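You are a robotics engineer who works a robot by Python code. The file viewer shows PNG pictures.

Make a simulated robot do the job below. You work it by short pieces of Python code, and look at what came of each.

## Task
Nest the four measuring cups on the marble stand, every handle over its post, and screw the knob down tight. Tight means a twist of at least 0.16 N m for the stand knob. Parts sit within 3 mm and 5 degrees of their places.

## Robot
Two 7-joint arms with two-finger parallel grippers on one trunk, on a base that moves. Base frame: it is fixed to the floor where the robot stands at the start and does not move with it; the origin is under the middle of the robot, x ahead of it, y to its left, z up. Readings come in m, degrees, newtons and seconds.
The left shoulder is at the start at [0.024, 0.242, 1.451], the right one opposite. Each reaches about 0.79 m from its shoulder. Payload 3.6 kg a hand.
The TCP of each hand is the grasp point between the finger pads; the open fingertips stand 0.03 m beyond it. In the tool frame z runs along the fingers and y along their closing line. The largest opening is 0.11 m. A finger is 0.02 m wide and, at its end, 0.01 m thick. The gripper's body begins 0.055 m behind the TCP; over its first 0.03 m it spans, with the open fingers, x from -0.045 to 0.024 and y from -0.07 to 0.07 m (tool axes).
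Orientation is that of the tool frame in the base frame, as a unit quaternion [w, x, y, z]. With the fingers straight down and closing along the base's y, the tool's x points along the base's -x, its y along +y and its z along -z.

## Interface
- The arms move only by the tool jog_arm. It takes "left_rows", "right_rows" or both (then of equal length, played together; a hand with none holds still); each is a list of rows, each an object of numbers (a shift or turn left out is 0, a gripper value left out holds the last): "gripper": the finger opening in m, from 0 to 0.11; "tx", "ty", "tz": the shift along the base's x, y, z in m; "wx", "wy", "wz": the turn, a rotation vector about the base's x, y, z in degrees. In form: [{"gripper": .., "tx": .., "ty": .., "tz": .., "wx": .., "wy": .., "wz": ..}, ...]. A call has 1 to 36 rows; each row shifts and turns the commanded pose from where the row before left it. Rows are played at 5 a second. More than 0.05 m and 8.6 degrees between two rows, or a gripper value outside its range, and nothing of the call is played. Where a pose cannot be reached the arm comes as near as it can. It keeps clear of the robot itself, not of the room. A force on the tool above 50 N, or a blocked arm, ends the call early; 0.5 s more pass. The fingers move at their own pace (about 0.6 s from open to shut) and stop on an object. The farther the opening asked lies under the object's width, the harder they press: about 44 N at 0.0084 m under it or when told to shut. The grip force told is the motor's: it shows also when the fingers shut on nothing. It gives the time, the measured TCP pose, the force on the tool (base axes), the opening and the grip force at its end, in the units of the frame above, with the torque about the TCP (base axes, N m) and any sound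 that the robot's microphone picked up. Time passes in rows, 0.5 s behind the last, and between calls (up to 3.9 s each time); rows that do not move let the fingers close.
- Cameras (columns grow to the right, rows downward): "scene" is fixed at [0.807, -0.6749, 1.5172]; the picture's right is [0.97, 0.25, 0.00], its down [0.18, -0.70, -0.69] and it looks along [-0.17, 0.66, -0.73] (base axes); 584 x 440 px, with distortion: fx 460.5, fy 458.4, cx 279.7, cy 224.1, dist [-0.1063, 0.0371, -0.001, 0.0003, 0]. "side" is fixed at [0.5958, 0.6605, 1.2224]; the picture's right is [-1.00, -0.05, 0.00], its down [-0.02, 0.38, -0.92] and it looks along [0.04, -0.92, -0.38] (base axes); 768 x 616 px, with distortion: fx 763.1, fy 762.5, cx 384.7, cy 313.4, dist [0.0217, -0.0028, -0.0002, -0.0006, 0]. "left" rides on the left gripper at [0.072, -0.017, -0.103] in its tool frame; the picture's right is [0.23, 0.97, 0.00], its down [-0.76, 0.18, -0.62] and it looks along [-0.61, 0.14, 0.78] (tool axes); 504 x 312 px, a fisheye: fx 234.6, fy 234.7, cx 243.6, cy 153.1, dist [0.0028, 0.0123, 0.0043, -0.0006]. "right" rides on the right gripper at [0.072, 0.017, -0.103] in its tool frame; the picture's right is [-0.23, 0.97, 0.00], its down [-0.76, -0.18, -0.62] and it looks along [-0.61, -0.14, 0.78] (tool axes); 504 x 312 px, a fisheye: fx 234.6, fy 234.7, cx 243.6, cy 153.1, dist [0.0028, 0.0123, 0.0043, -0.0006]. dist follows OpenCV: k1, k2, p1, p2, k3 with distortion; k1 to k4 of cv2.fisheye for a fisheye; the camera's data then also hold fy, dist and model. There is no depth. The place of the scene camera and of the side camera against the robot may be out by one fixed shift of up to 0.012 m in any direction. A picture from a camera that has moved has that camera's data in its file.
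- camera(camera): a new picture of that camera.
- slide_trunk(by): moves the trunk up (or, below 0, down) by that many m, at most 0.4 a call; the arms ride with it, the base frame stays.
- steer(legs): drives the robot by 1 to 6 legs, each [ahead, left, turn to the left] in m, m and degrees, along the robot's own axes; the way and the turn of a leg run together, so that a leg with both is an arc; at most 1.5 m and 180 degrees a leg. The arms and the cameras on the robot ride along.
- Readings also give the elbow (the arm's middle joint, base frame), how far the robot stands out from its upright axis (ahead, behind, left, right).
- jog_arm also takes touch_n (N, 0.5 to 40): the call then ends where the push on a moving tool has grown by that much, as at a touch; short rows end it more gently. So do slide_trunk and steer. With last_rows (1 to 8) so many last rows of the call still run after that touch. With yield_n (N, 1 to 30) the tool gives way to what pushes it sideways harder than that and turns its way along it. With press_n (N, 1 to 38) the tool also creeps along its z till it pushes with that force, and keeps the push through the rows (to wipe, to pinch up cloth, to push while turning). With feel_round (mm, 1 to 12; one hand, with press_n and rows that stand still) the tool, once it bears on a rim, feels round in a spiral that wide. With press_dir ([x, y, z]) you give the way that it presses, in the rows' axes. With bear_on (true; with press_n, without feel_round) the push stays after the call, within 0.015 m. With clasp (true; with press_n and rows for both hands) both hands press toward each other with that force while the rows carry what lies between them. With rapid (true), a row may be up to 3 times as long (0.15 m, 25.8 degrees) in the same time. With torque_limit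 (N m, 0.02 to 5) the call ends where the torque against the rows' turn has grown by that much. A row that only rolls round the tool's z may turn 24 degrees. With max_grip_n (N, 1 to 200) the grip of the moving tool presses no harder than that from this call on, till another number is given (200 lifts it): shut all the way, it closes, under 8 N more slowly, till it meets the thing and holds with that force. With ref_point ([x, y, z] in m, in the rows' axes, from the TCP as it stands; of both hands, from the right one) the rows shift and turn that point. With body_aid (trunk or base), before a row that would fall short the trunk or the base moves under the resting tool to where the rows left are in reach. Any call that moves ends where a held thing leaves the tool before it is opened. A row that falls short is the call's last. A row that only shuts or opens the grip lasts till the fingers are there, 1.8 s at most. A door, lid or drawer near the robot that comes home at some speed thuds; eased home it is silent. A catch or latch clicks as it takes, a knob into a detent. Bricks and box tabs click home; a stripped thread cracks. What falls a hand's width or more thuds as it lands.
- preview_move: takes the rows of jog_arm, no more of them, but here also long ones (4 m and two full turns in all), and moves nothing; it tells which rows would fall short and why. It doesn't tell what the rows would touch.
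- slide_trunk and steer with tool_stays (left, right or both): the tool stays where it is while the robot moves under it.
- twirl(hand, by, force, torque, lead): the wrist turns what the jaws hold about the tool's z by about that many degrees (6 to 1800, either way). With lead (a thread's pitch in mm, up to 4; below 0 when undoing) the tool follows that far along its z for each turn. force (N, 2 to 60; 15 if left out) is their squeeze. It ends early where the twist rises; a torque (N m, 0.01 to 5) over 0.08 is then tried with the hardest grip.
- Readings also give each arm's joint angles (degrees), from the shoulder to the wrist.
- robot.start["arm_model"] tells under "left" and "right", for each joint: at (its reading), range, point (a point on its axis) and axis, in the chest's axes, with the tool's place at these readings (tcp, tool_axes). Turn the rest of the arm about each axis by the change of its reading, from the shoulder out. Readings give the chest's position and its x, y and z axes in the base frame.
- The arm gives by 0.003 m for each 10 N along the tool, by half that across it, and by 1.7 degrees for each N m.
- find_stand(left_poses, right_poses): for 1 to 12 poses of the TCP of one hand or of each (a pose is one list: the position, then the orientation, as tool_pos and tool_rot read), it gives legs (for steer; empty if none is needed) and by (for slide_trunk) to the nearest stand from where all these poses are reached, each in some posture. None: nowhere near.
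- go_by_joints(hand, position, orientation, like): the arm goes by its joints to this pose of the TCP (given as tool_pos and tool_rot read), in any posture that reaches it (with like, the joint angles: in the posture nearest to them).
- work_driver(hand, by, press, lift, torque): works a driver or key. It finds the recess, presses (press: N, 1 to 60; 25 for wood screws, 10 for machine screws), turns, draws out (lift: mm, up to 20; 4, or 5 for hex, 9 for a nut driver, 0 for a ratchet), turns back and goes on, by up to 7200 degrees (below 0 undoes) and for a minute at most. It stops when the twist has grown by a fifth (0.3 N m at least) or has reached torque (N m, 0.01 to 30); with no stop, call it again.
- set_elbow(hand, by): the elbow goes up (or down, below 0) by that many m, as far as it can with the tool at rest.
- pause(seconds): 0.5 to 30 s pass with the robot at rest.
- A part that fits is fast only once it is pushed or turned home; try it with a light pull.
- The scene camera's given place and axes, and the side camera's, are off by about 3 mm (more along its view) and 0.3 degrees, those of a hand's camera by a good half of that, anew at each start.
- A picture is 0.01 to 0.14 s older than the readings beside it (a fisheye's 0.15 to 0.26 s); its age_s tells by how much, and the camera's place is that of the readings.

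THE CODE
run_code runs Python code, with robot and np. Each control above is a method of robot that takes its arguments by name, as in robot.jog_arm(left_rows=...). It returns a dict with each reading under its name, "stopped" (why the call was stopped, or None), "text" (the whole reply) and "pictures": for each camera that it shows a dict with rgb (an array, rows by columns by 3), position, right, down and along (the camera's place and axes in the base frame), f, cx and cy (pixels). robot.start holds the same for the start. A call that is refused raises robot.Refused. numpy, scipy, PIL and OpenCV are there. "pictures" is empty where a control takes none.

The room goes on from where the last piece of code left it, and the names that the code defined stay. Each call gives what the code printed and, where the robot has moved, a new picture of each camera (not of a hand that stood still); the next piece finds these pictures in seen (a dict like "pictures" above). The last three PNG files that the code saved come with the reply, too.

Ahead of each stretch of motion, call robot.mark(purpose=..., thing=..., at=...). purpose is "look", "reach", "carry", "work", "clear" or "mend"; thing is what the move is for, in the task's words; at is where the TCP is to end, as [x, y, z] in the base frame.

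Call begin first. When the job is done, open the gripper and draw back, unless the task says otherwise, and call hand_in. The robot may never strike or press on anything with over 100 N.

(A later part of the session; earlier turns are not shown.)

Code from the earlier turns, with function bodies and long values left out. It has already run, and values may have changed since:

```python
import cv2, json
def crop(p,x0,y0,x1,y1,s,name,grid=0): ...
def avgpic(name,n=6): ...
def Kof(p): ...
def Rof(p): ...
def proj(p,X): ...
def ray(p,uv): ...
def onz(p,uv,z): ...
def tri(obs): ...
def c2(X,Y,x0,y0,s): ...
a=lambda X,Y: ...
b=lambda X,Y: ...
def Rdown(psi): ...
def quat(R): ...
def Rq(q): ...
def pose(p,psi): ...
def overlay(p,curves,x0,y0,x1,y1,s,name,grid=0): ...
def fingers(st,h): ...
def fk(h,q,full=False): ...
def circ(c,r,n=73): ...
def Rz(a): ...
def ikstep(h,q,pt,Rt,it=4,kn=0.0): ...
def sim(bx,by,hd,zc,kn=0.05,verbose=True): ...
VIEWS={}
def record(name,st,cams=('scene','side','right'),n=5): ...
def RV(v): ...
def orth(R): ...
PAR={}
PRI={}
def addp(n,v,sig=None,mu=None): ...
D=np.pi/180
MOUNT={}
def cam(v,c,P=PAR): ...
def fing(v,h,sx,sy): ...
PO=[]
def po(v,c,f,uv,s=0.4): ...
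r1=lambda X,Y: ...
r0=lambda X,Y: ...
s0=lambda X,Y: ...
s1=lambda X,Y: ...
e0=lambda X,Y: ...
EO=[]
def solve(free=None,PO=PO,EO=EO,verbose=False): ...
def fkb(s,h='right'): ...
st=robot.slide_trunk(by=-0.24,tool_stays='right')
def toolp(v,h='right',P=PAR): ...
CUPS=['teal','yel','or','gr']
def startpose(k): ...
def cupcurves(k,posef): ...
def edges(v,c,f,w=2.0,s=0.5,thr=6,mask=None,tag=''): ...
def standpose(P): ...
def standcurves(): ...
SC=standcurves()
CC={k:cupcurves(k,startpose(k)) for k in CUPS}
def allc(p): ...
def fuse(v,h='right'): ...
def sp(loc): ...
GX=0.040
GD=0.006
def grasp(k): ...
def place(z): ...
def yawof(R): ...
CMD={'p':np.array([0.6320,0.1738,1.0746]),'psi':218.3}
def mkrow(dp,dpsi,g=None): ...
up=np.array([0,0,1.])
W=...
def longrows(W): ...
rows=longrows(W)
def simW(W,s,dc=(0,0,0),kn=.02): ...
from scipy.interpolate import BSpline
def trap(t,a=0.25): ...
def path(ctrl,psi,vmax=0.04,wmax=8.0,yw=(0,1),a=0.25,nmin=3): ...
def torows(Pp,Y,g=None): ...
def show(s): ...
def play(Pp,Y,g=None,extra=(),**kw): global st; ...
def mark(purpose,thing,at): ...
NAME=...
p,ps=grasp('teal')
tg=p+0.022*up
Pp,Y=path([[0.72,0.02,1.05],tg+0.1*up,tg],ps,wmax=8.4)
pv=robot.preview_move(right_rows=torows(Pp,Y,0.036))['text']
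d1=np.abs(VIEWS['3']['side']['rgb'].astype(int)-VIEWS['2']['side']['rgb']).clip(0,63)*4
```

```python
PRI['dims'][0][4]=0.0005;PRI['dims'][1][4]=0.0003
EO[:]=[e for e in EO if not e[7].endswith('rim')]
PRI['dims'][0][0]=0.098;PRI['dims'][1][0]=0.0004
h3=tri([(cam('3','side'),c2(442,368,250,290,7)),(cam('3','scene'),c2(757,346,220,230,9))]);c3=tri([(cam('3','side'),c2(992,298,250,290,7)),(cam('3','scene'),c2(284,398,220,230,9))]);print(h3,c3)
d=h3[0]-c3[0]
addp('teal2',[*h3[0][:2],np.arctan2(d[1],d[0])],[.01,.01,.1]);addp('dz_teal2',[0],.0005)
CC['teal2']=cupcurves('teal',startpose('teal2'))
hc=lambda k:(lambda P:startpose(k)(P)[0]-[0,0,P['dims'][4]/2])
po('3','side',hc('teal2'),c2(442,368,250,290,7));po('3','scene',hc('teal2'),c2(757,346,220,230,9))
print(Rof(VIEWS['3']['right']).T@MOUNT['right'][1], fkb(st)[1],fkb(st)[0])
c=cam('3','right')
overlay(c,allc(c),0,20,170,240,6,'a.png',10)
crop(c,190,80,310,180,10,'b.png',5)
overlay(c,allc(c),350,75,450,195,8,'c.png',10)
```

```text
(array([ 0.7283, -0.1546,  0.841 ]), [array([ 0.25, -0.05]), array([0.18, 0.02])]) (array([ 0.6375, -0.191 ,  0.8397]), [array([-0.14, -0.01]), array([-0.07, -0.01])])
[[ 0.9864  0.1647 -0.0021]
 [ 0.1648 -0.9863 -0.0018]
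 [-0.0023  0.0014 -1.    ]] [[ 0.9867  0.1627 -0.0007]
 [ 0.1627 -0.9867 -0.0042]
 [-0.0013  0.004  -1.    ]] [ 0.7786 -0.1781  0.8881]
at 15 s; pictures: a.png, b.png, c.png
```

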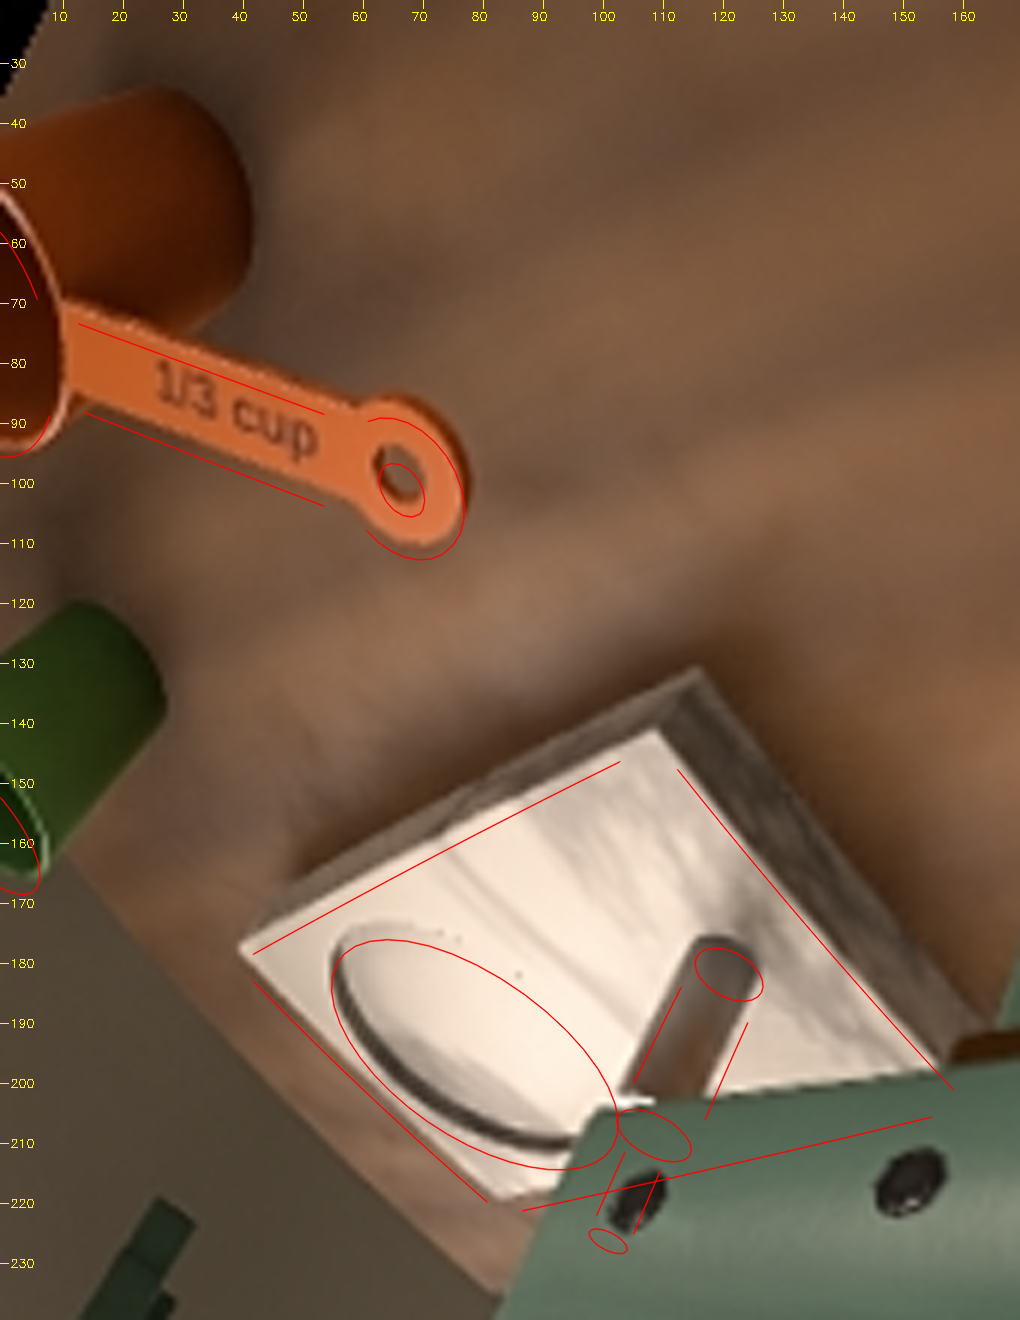

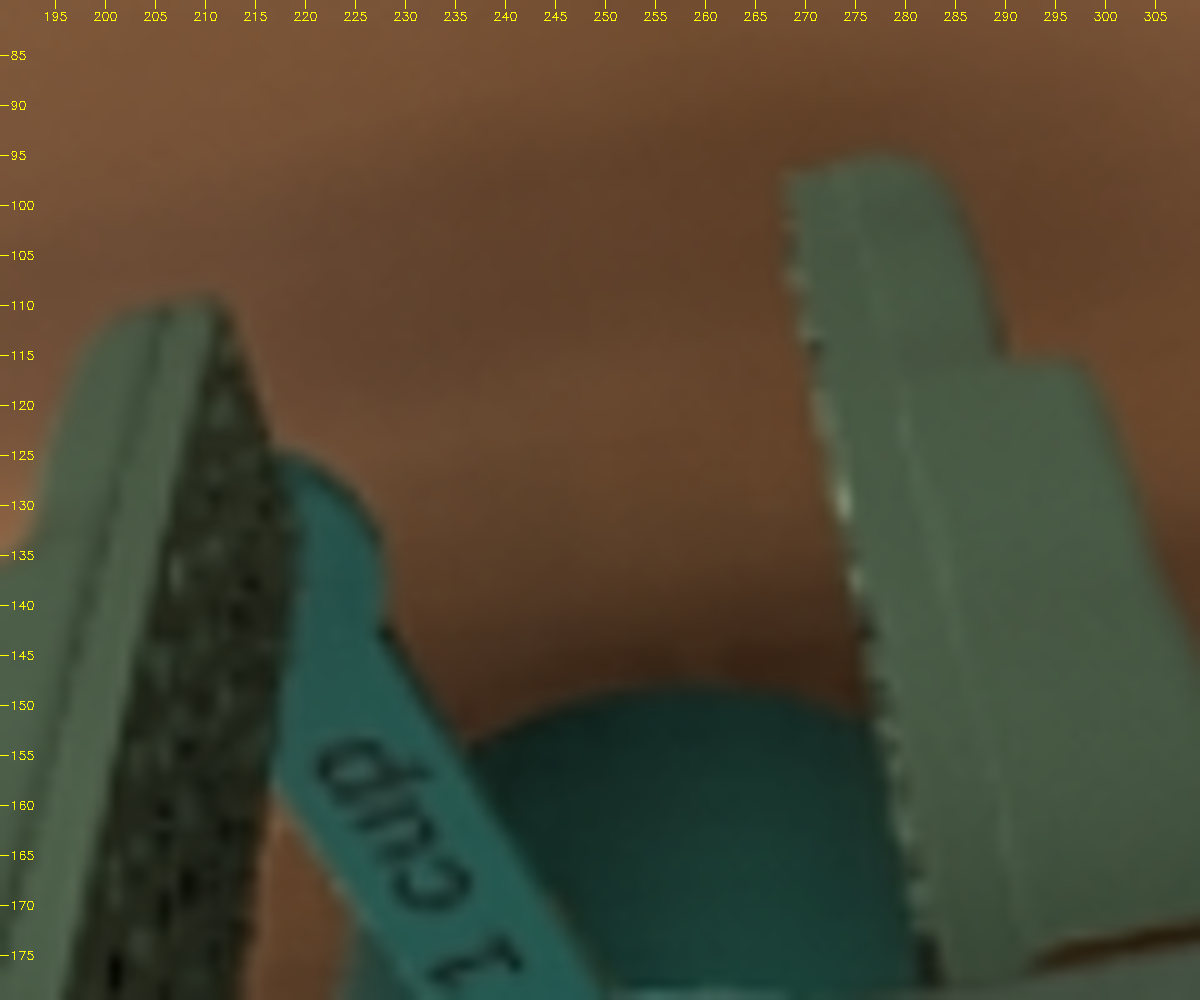

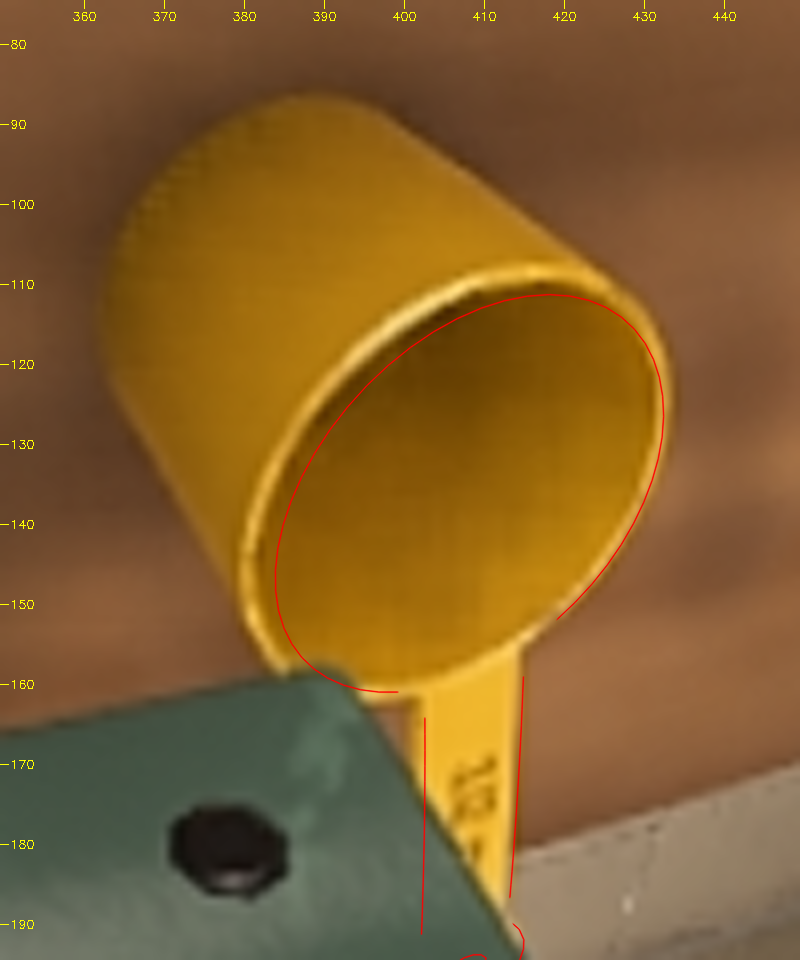

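```python
def fuse(v,h='right'):
    V=VIEWS[v];s=V['st'];Rt=Rq(s[h+'_tool_rot'])
    pc=V[h]['position']-Rt@MOUNT[h][0];pf,Rf=fkb(s,h)
    V['T'+h]=((np.array(s[h+'_tool_pos'])*1.0+pc*0.3+pf*0.5)/1.8,orth(Rt+Rof(V[h]).T@MOUNT[h][1]+0.7*Rf))
    addp('n'+v+h,np.zeros(6),[.0007,.0007,.0006]+[.11*D]*3)
for v,h in[('0','left'),('0','right'),('1','left'),('1','right'),('3','right')]:fuse(v,h)
ra=lambda X,Y:c2(X,Y,0,20,6);rb=lambda X,Y:c2(X,Y,190,80,10)
po('3','right',hc('or'),ra(397,473));po('3','right','C',ra(657,728));po('3','right','B',ra(236,947))
po('3','right',fing('3','right',1,-1),rb(222,294));po('3','right',fing('3','right',1,1),rb(782,175));po('3','right',fing('3','right',-1,-1),rb(303,530),.8)
def fmid(v,sy):
    def f(P):
        p,R=toolp(v,'right',P);return p+R@[0,sy*(VIEWS[v]['st']['right_opening']/2+.0092),P['pad'][1]-.0004]
    return f
po('3','side',fmid('3',-1),c2(172,286,250,290,7),.5);po('3','scene',fmid('3',1),c2(971,554,220,230,9),.5)
po('3','right',(lambda P:startpose('yel')(P)[0]+startpose('yel')(P)[1]@[-P['dims'][0],0,0]),c2(462,481,350,75,8),1.5)
SG,cost=solve();print(cost)
for v,c in[('3','side'),('3','scene')]:
    for f in CC['teal2'][1:]:
        if f.kind!='hole':EO.append(edges(v,c,f,w=1.,s=0.7,tag='teal2'+f.kind))
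for f in CC['or'][1:]:EO.append(edges('3','right',f,w=1.5,s=0.7,tag='or'+f.kind))
for f in CC['yel'][3:]:EO.append(edges('3','right',f,w=1.5,s=0.7,tag='yel'+f.kind,mask=lambda uv,X:uv[:,1]<170+(uv[:,0]-402)*1.2))
for f in CC['teal2'][3:]:EO.append(edges('3','right',f,w=1.5,s=0.7,tag='teal2'+f.kind,mask=lambda uv,X:(uv[:,0]>220)&(uv[:,1]<180)))
for n in('s+','a'): EO.append(edges('3','right',SC[n],w=1.5,s=0.7,tag=n,mask=lambda uv,X:uv[:,1]<194))
SG,cost=solve();print(cost)
for k in PAR: print(k,PAR[k],SG[k][:3])
def bad(th=.6):print([(v,c,n,np.round(proj(cam(v,c),f(PAR))[0]-uv,1).tolist()) for v,c,f,uv,s,n in PO if abs(proj(cam(v,c),f(PAR))[0]-uv).max()>th])
bad();print(toolp('3'),CMD)
CUPS=['teal2','yel','or','gr'];NAME['teal2']=NAME['teal']
c=cam('3','right');overlay(c,allc(c),0,20,450,240,3.3,'a.png',20)
c=cam('3','side');overlay(c,allc(c),250,290,440,430,6,'b.png',10)
```

```text
87.224343523556
107.4612741384704
shift [ 0.0104 -0.0002 -0.0032] [0.0029 0.0028 0.003 ]
scene [ 0.0008  0.0009 -0.0001  0.0018  0.0002 -0.0007] [0.003  0.0029 0.0029]
side [ 0.0012 -0.001  -0.0006  0.0025  0.0008 -0.0021] [0.003  0.0029 0.0028]
left [-0.0015 -0.002  -0.0017  0.0018 -0.0018 -0.001 ] [0.0016 0.0017 0.0019]
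right [-0.      0.0004 -0.0016  0.0011 -0.0025 -0.002 ] [0.0003 0.0003 0.0006]
pad [0.0096 0.0301] [0.0001 0.0005]
n0left [ 0.0004  0.0001 -0.0004 -0.     -0.0004  0.0005] [0.0005 0.0006 0.0005]
n0right [-0.      0.0005 -0.0001  0.0003 -0.0009 -0.0004] [0.0005 0.0007 0.0005]
n1left [ 0.0002 -0.0004  0.0005 -0.0003 -0.0002 -0.0001] [0.0005 0.0007 0.0005]
n1right [-0.0001 -0.0003 -0.0004 -0.0014  0.0009 -0.0004] [0.0005 0.0005 0.0004]
A [0.5819 0.1026 0.8115] [0.0005 0.0009 0.0009]
B [0.6802 0.1346 0.8114] [0.0006 0.0007 0.0009]
C [ 0.7341 -0.0335  0.8117] [0.0006 0.0007 0.0008]
D [ 0.6351 -0.0654  0.8116] [0.0006 0.0008 0.0009]
tableAB [0.4837 0.189  0.7867] [0.0006 0.0009 0.001 ]
dims [ 0.0981  0.0047  0.0113  0.0077  0.0005 -0.    ] [0.0004 0.0001 0.0001]
zh [0.8409] [0.0008]
teal [ 0.8179 -0.1707  0.1486] [0.0007 0.0007 0.0093]
r_teal [0.0421] [0.005]
dz_teal [0.0001] [0.0003]
yel [ 0.6529 -0.3715 -2.7148] [0.0007 0.0008 0.0068]
r_yel [0.0302] [0.005]
dz_yel [-0.0001] [0.0004]
or [ 0.8006 -0.0299 -2.0721] [0.0006 0.0006 0.0037]
r_or [0.0248] [0.005]
dz_or [0.0003] [0.0003]
gr [ 0.8495  0.149  -0.0242] [0.0007 0.0006 0.0046]
r_gr [0.0221] [0.005]
dz_gr [0.0003] [0.0004]
stand [ 0.6766 -0.0234  0.8119 -1.263 ] [0.0005 0.0006 0.0007]
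sdim [0.027  0.1496 0.0519 0.0978 0.0413 0.004 ] [0.0005 0.0005 0.0001]
pdim [0.0077 0.0422 0.0037 0.0661] [0.0002 0.0005 0.002 ]
n3right [-0.0006  0.0001  0.0005  0.0014  0.0013  0.0052] [0.0006 0.0006 0.0005]
teal2 [ 0.7292 -0.155   0.3678] [0.0006 0.0007 0.0119]
dz_teal2 [-0.0003] [0.0003]
[('1', 'right', 'post', [-0.7, -0.0]), ('0', 'right', 'tableAB', [0.1, -0.6]), ('1', 'side', 'fn', [0.8, -0.0]), ('1', 'scene', 'fn', [-0.0, -0.7]), ('0', 'right', 'fn', [-0.8, -0.0]), ('3', 'right', 'fn', [0.9, -0.4]), ('3', 'right', 'fn', [-1.1, 0.2]), ('3', 'right', 'fn', [0.9, -0.2]), ('3', 'side', 'fn', [0.7, -1.1]), ('3', 'scene', 'fn', [0.2, -1.2]), ('3', 'right', 'fn', [0.9, 2.1])]
(array([ 0.7775, -0.178 ,  0.8876]), array([[ 0.9858,  0.1681, -0.0035],
       [ 0.1681, -0.9858, -0.0027],
       [-0.0039,  0.0021, -1.    ]])) {'p': array([ 0.7776, -0.177 ,  0.8871]), 'psi': 9.481232415167739}
at 15 s; pictures: a.png, b.png
```

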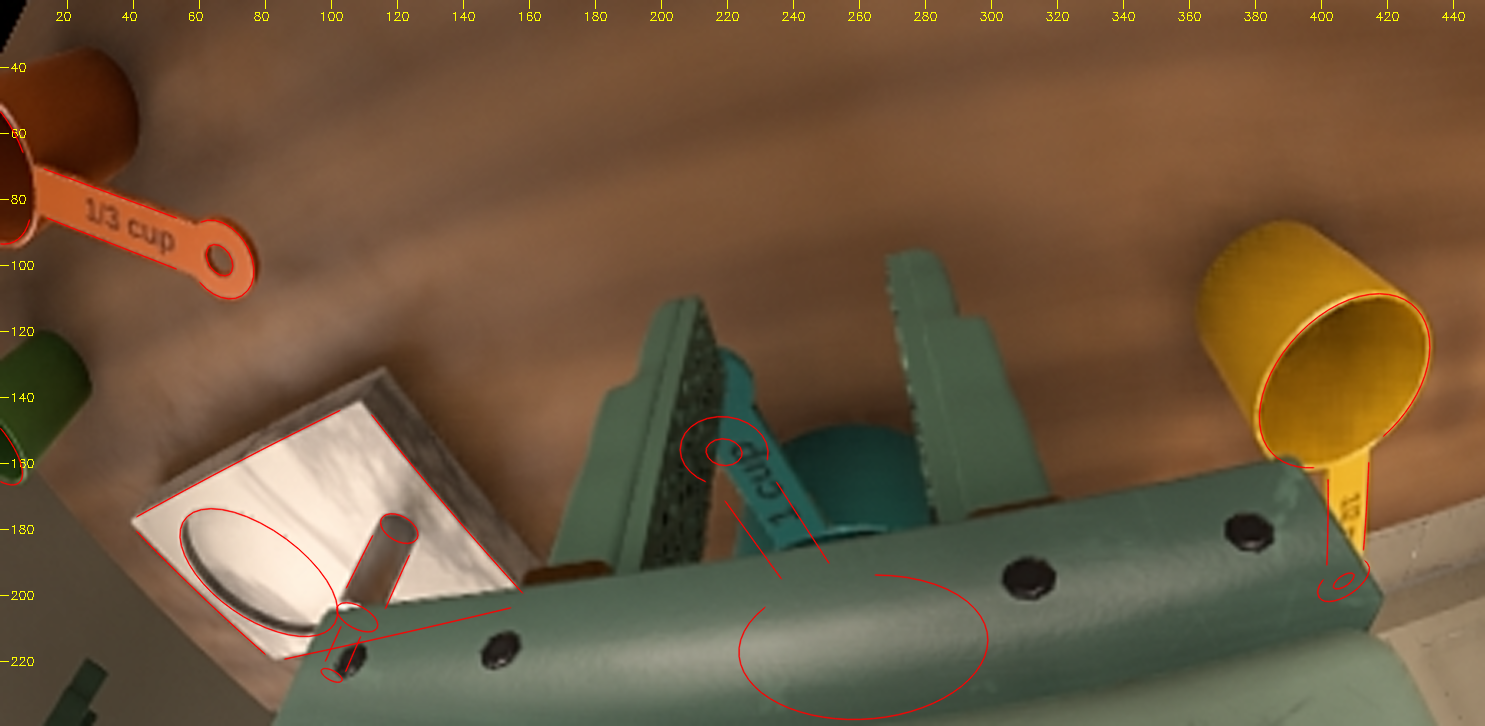

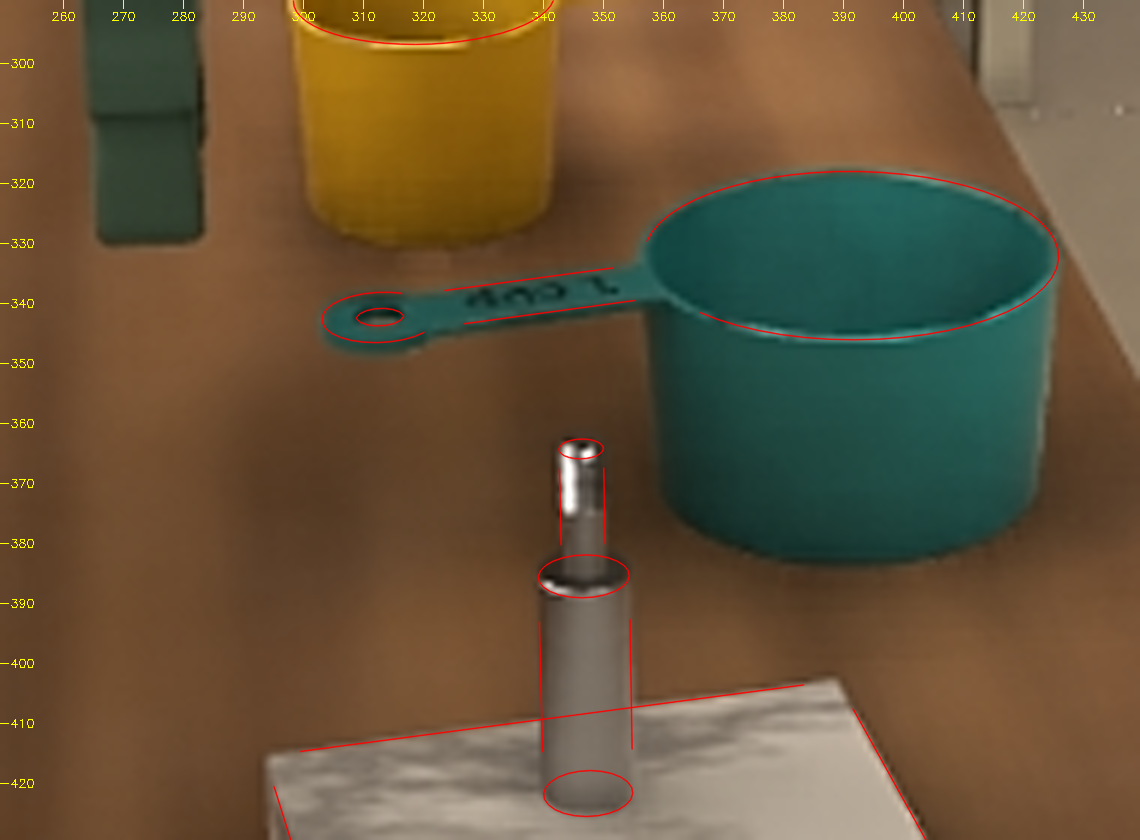

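```python
print([VIEWS['3'][c]['age_s'] for c in('scene','side','right')])
q=robot.camera(camera='right');print(q['pictures']['right']['age_s'],q.get('clock'));crop(q['pictures']['right'],0,20,450,240,2,'c.png')
st=robot.pause(seconds=0.5);show(st)
V=record('4',st);fuse('4')
c=cam('4','right');overlay(c,allc(c),0,20,450,240,3.3,'a.png',20)
c=cam('4','side');overlay(c,allc(c),250,290,440,430,6,'b.png',10)
```

```text
[0.045, 0.025, 0.216]
0.216 None
stopped None t 15.4 pos [0.7784, -0.1783, 0.8864] cmd [ 0.7776 -0.177   0.8871] yaw 9.4 9.48 z [-0.0015 -0.0061 -1.    ]
 F [0.0, -0.4, -0.1] T [0.01, -0.01, 0.03] open 0.0356 0.0 q [83.4, 103.2, -104.8, 113.2, -119.7, 74.3, 19.8] el [0.5938, -0.3547, 1.2113] chest [0.2711, 0.0952, 1.2125]
{'left_mean force': [0.06, 0.24, -0.07], 'right_mean force': [-0.17, 0.14, 0.71]}
at 15 s; pictures: scene, side, c.png, a.png, b.png
```

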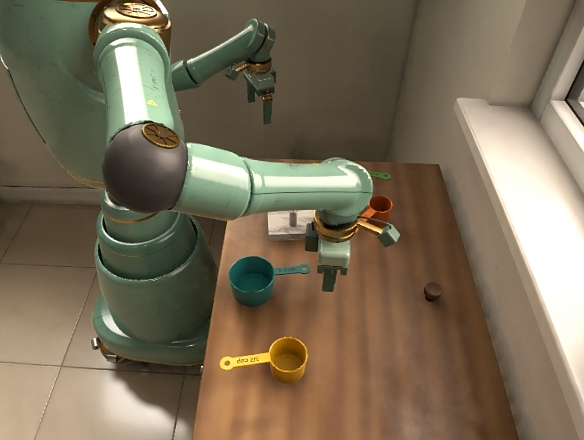

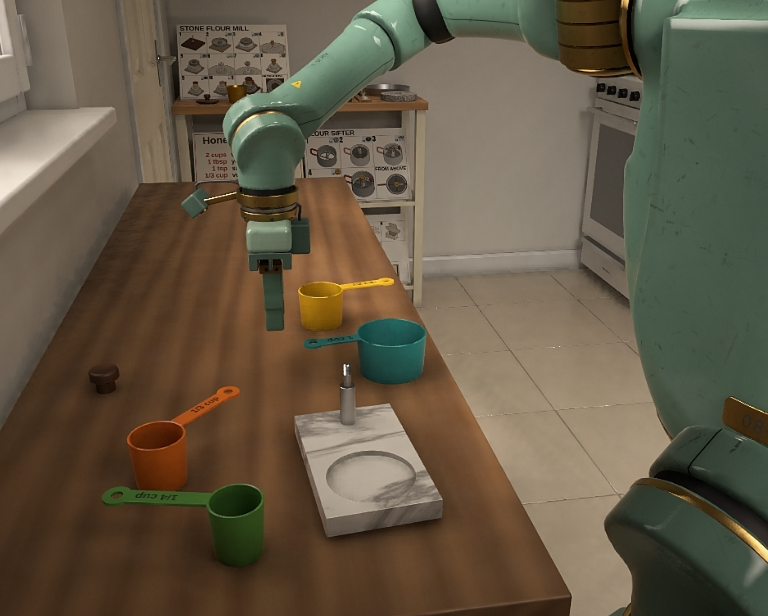

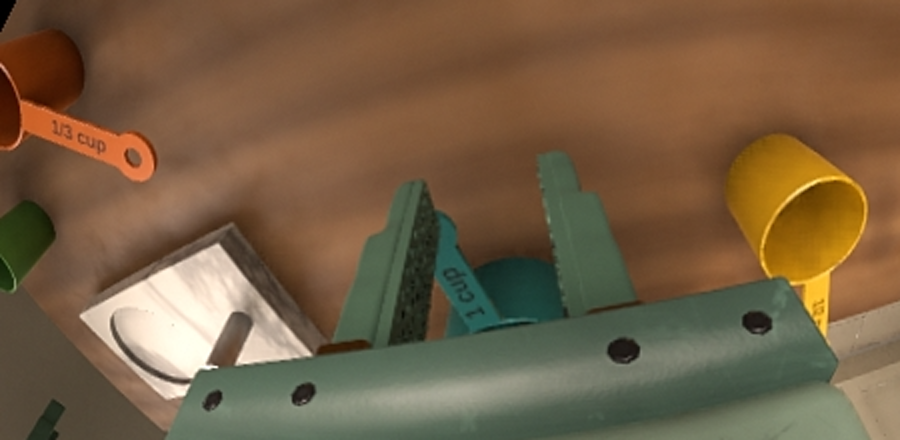

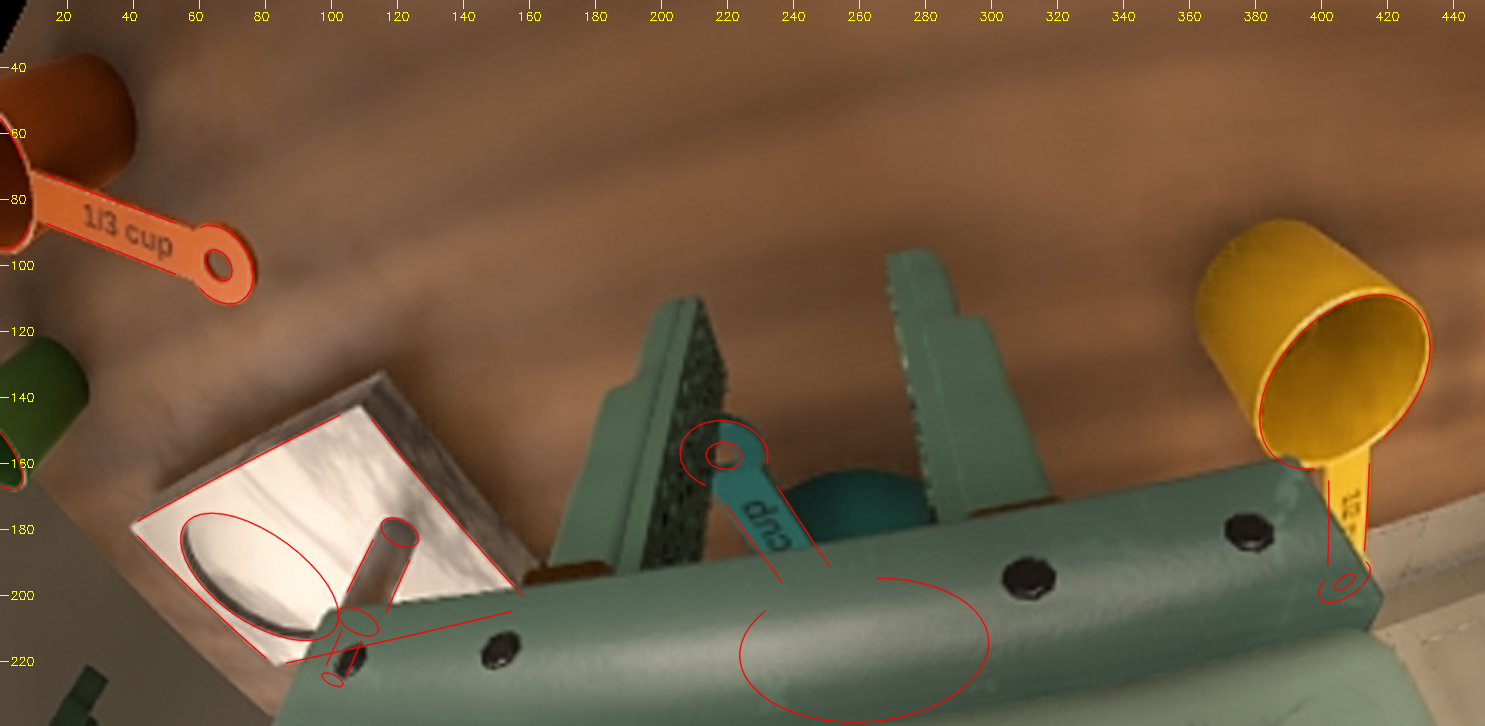

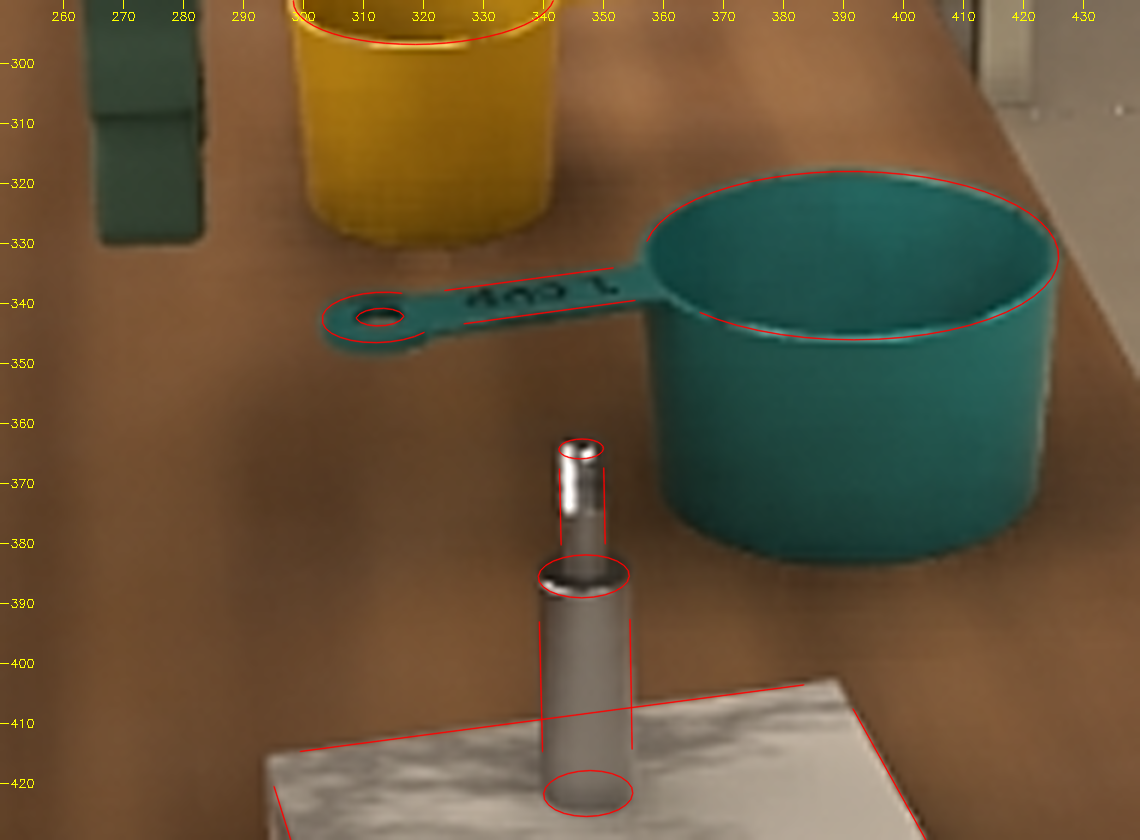

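```python
def track(v1,v2,c,uv,r=6):
    a=cv2.cvtColor(VIEWS[v1][c]['rgb'],cv2.COLOR_RGB2GRAY);b=cv2.cvtColor(VIEWS[v2][c]['rgb'],cv2.COLOR_RGB2GRAY)
    q,s,e=cv2.calcOpticalFlowPyrLK(a,b,np.float32([uv]).reshape(-1,1,2),None,winSize=(2*r+1,2*r+1),maxLevel=1,criteria=(3,50,1e-3));return q.reshape(-1,2)[0].astype(float)
print([np.round(track('1','2','right',o[3])-o[3],2) for o in PO if o[:2]==('1','right')])
print([np.round(track('1','2','side',o[3])-o[3],2) for o in PO if o[:2]==('1','side')][:3])
PO[:]=[o for o in PO if o[0]!='3'];EO[:]=[e for e in EO if e[0]!='3'];PAR.pop('n3right')
for f,uv in[(hc('or'),ra(397,473)),('C',ra(657,728)),('B',ra(236,947))]:po('4','right',f,track('3','4','right',uv))
po('4','right',fing('4','right',1,-1),rb(222,294));po('4','right',fing('4','right',1,1),rb(782,175),.6);po('4','right',fing('4','right',-1,-1),rb(303,530),.8)
po('4','side',fmid('4',-1),c2(172,286,250,290,7),.5);po('4','scene',fmid('4',1),c2(971,554,220,230,9),.5)
po('4','side',hc('teal2'),track('3','4','side',c2(442,368,250,290,7)));po('4','scene',hc('teal2'),track('3','4','scene',c2(757,346,220,230,9)))
cc=lambda k:(lambda P:startpose(k)(P)[0]+startpose(k)(P)[1]@[-P['dims'][0],0,0])
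SG,cost=solve();print(cost)
for v,c in[('4','side'),('4','scene')]:
    for f in CC['teal2'][1:]:
        if f.kind!='hole':EO.append(edges(v,c,f,w=1.,s=0.7,tag='teal2'+f.kind))
for f in CC['or'][1:]:EO.append(edges('4','right',f,w=1.5,s=0.7,tag='or'+f.kind))
for f in CC['yel'][3:]:EO.append(edges('4','right',f,w=1.5,s=0.7,tag='yel'+f.kind,mask=lambda uv,X:uv[:,1]<170+(uv[:,0]-402)*1.2))
for f in CC['teal2'][3:]:EO.append(edges('4','right',f,w=1.5,s=0.7,tag='teal2'+f.kind,mask=lambda uv,X:(uv[:,0]>218)&(uv[:,1]<183)))
for n in('s+','a'): EO.append(edges('4','right',SC[n],w=1.5,s=0.7,tag=n,mask=lambda uv,X:uv[:,1]<194))
SG,cost=solve();print(cost)
for k in ['right','pad','dims','zh','teal2','yel','or','gr','stand','pdim','n1right','n4right']: print(k,PAR[k],SG[k][:3])
bad();print(toolp('4'),CMD)
c=cam('4','right');overlay(c,allc(c),0,20,450,240,3.3,'a.png',20)
```

```text
[array([ 0.39, -0.11]), array([ 0.16, -0.13]), array([ 0.35, -0.34]), array([ 0.43, -0.03]), array([ 0.29, -0.2 ]), array([ 0.19, -0.06]), array([ 0.27, -0.14])]
[array([-0.1 , -1.17]), array([-0.22, -1.09]), array([ 0.43, -1.41])]
77.98977046010889
95.85813296347595
right [-0.0001  0.0005 -0.0016  0.0008 -0.0016 -0.0014] [0.0003 0.0003 0.0006]
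pad [0.0096 0.0301] [0.0001 0.0005]
dims [0.098  0.0047 0.0113 0.0077 0.0005 0.    ] [0.0004 0.0001 0.0001]
zh [0.8413] [0.0008]
teal2 [ 0.7288 -0.1545  0.3687] [0.0006 0.0006 0.011 ]
yel [ 0.6527 -0.3709 -2.7147] [0.0007 0.0008 0.0071]
or [ 0.8003 -0.0297 -2.068 ] [0.0006 0.0006 0.0037]
gr [ 0.849   0.149  -0.0237] [0.0007 0.0006 0.0046]
stand [ 0.6763 -0.0232  0.8121 -1.2625] [0.0005 0.0006 0.0007]
pdim [0.0077 0.0422 0.0037 0.0661] [0.0002 0.0005 0.002 ]
n1right [-0.0003 -0.0002 -0.0004 -0.0014  0.0004  0.0004] [0.0004 0.0005 0.0004]
n4right [-0.0003  0.      0.0001  0.0005  0.0003  0.0012] [0.0006 0.0006 0.0005]
[('1', 'right', 'post', [-0.7, -0.0]), ('0', 'right', 'tableAB', [0.0, -0.7]), ('1', 'side', 'fn', [0.6, -0.0]), ('1', 'scene', 'fn', [-0.0, -0.7]), ('0', 'right', 'fn', [-0.9, -0.1]), ('4', 'right', 'fn', [0.8, -0.3]), ('4', 'right', 'fn', [-1.2, 0.2]), ('4', 'right', 'fn', [0.9, -0.1]), ('4', 'side', 'fn', [0.2, -0.6])]
(array([ 0.7777, -0.1781,  0.8872]), array([[ 0.9861,  0.166 , -0.0017],
       [ 0.166 , -0.9861, -0.0035],
       [-0.0022,  0.0032, -1.    ]])) {'p': array([ 0.7776, -0.177 ,  0.8871]), 'psi': 9.481232415167739}
at 15 s; pictures: a.png
```

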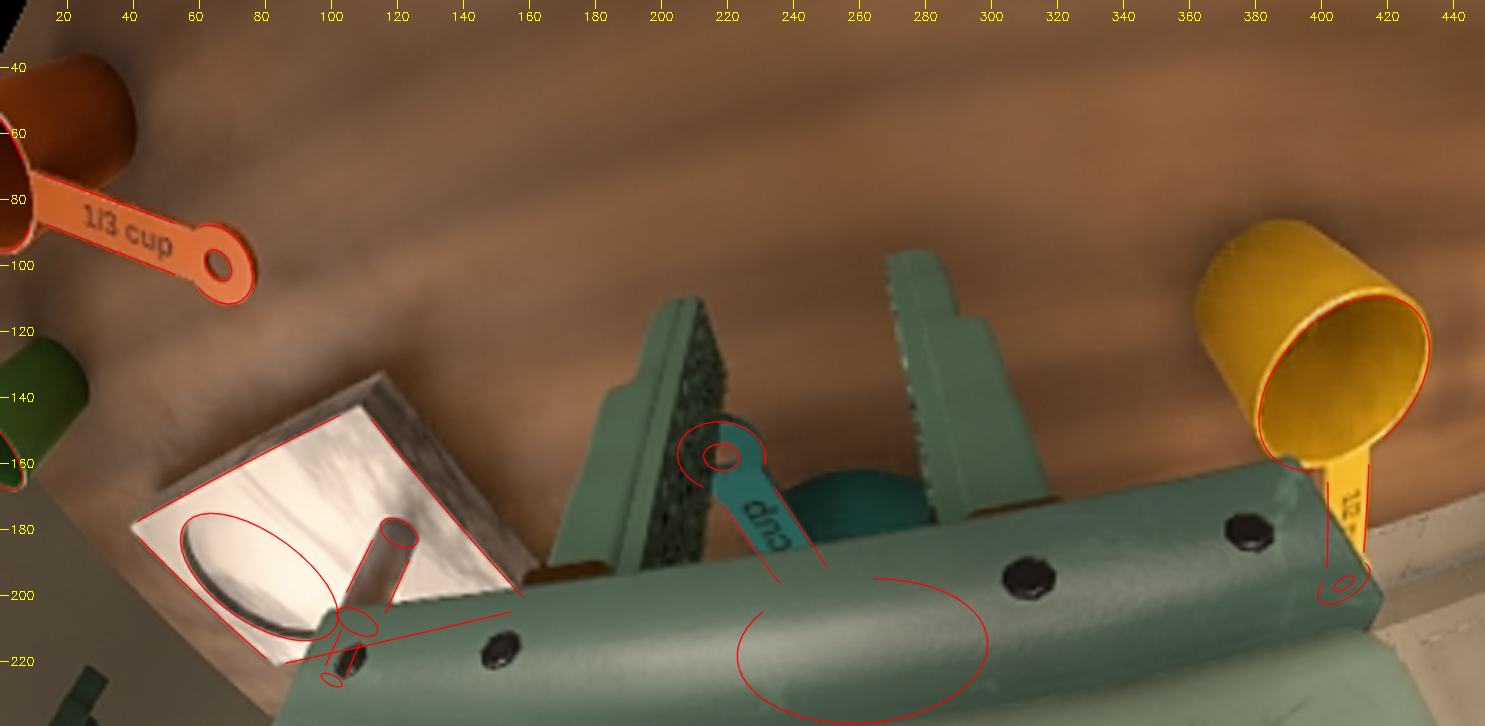

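```python
CMD['p']=toolp('4')[0].copy()
p,ps=grasp('teal2');ps=21.4
Pp,Y=path([p+[0.03,0,0.025],p+0.025*up,p],ps,vmax=0.022,a=0.35);print(len(Y))
pv=robot.preview_move(right_rows=torows(Pp,Y,0.032))['text'];print(pv)
HOLD=[{'tx':0.0}]
if pv.startswith('every'):
    mark('reach',NAME['teal'],p);play(Pp,Y,0.032,extra=HOLD)
    V=record('5',st);fuse('5')
    c=cam('5','right');overlay(c,allc(c),150,0,350,190,5,'a.png',20)
    c=cam('5','side');overlay(c,allc(c)+fingers(st,'right'),280,290,440,400,7,'b.png',10)
```

```text
8
every row is in reach
stopped None t 17.2 pos [0.6905, -0.1707, 0.8652] cmd [ 0.6915 -0.1689  0.865 ] yaw 21.2 21.4 z [ 0.0004 -0.002  -1.    ]
 F [-0.2, 0.3, 0.2] T [0.02, 0.01, -0.02] open 0.0319 0.0 q [79.7, 109.0, -112.5, 129.2, -131.0, 66.6, 24.8] el [0.5644, -0.3654, 1.2207] chest [0.271, 0.0952, 1.2124]
{"right joints allow a turn about the tool's z of": [190.0, -210.0]}
at 17 s; pictures: scene, right, side, a.png, b.png
```

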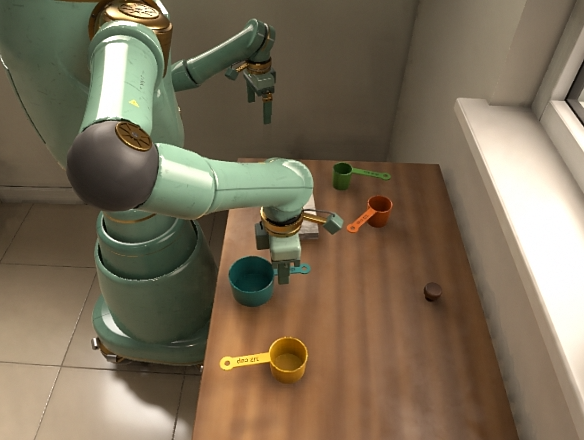

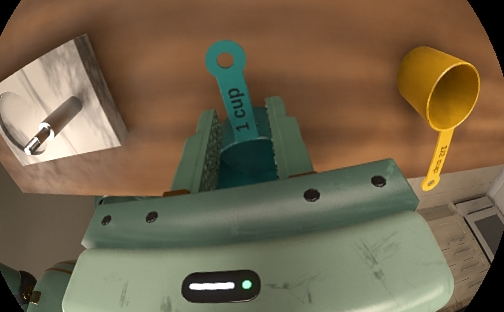

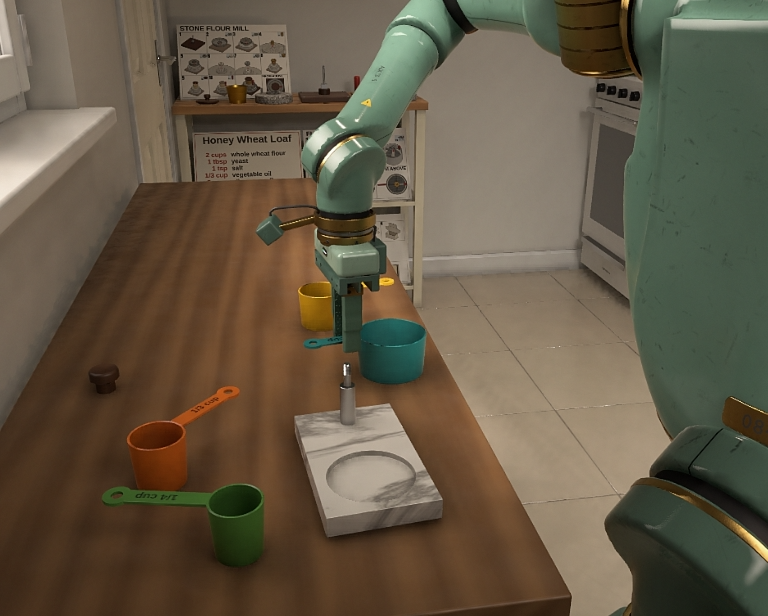

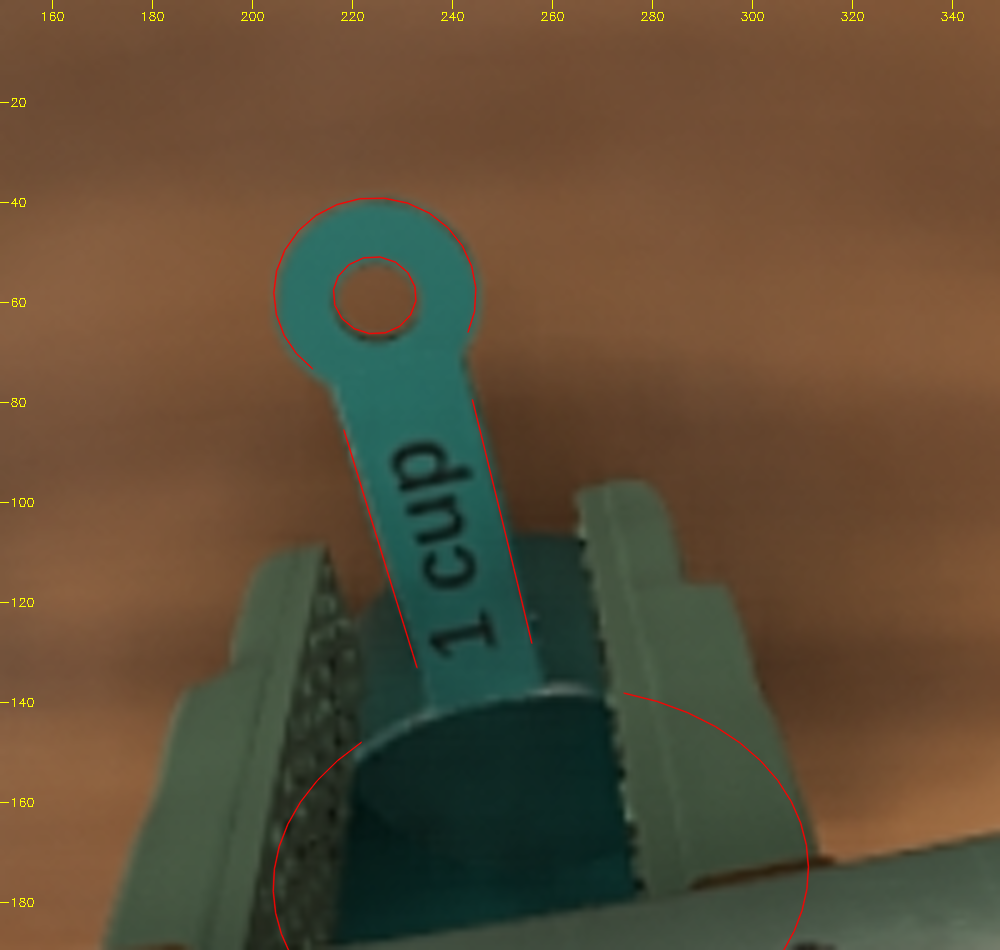

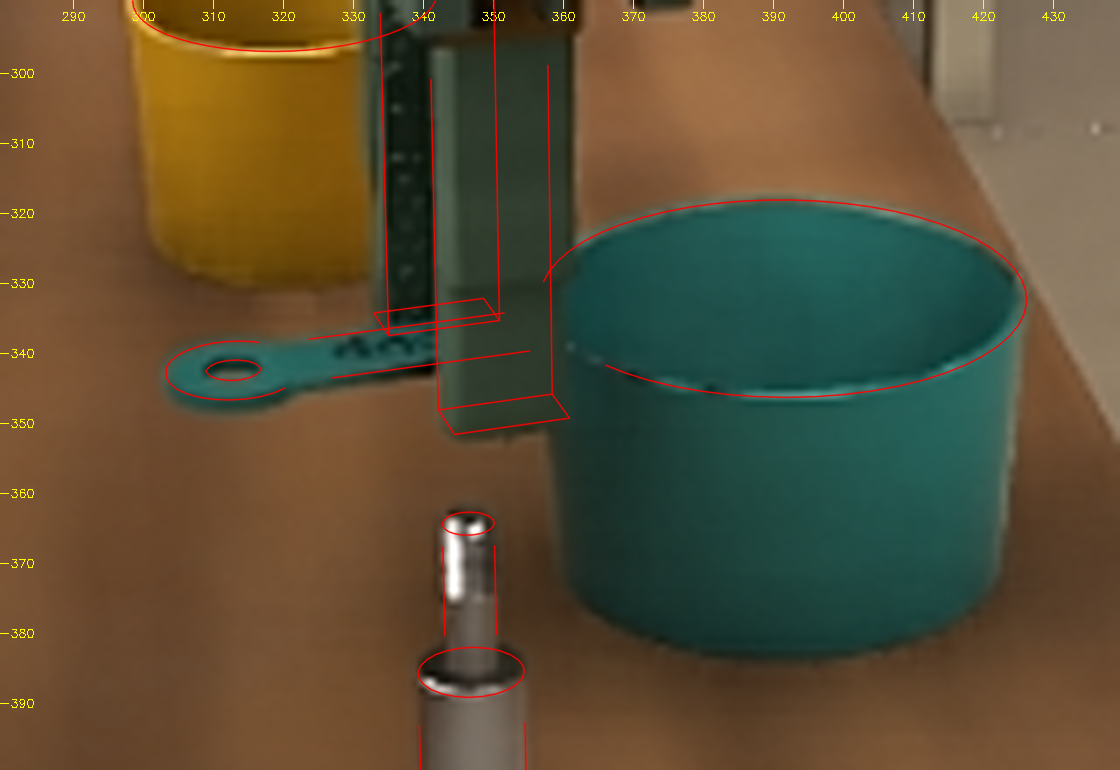

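```python
for f in CC['teal2'][1:]:EO.append(edges('5','right',f,w=1.8,s=0.7,tag='teal2'+f.kind,mask=lambda uv,X:uv[:,1]<108))
for f in CC['yel'][1:]:EO.append(edges('5','right',f,w=1.5,s=0.7,tag='yel'+f.kind))
for n in('s+','a','s-','p1+','p1-'): EO.append(edges('5','right',SC[n],w=1.5,s=0.7,tag=n,mask=lambda uv,X:(uv[:,0]>10)))
SG,cost=solve();print(cost)
for k in ['right','dims','zh','teal2','stand','pdim','n5right']: print(k,PAR[k],SG[k][:3])
def intool(v,posef):
    tp,tR=toolp(v);o,R=posef(PAR);return tR.T@(o-tp),yawof(R)-yawof(tR)
print(intool('5',startpose('teal2')),toolp('5'))
c=cam('5','right');overlay(c,allc(c),0,80,130,180,9,'b.png',10)
CMD['p']=toolp('5')[0].copy()
p,ps=grasp('teal2');d=p-CMD['p'];print('corr',d,ps)
Rt=toolp('5')[1];d=Rt[:,1]*(Rt[:,1]@d)
mark('reach',NAME['teal'],CMD['p']+d)
st=robot.jog_arm(right_rows=[mkrow(d,0,0.022),{'gripper':0.0}],max_grip_n=25);CMD['p']+=d;show(st)
V=record('6',st);fuse('6')
c=cam('6','right');overlay(c,allc(c),150,0,350,190,5,'a.png',20)
```

```text
120.66464730266358
right [-0.0001  0.0005 -0.0016  0.0009 -0.0017 -0.001 ] [0.0003 0.0003 0.0006]
dims [ 0.098   0.0046  0.0114  0.0079  0.0004 -0.    ] [0.0004 0.0001 0.0001]
zh [0.8413] [0.0007]
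teal2 [ 0.7287 -0.1546  0.3655] [0.0005 0.0005 0.0055]
stand [ 0.6762 -0.0235  0.8122 -1.2633] [0.0004 0.0005 0.0007]
pdim [0.0078 0.0421 0.0037 0.066 ] [0.0001 0.0005 0.002 ]
n5right [ 0.0004  0.0002 -0.0001 -0.0003 -0.0002 -0.0005] [0.0005 0.0005 0.0004]
(array([ 0.041 , -0.0004,  0.0239]), np.float64(-0.2419229006289889)) (array([ 0.6906, -0.1698,  0.8649]), array([[ 0.9324,  0.3613,  0.0022],
       [ 0.3613, -0.9324, -0.0017],
       [ 0.0015,  0.0024, -1.    ]]))
corr [0.0008 0.0008 0.0002] 20.94075810192659
stopped None t 18.2 pos [0.6917, -0.1685, 0.8647] cmd [ 0.6904 -0.1693  0.8649] yaw 21.2 21.4 z [ 0.0004 -0.002  -1.    ]
 F [-1.5, -0.9, -0.7] T [-0.03, -0.01, 0.01] open 0.0151 15.5 q [79.7, 109.0, -112.3, 129.3, -131.0, 66.8, 24.9] el [0.5644, -0.3654, 1.2207] chest [0.2711, 0.0952, 1.2123]
{"right joints allow a turn about the tool's z of": [190.0, -210.0]}
at 18 s; pictures: scene, right, side, b.png, a.png
```

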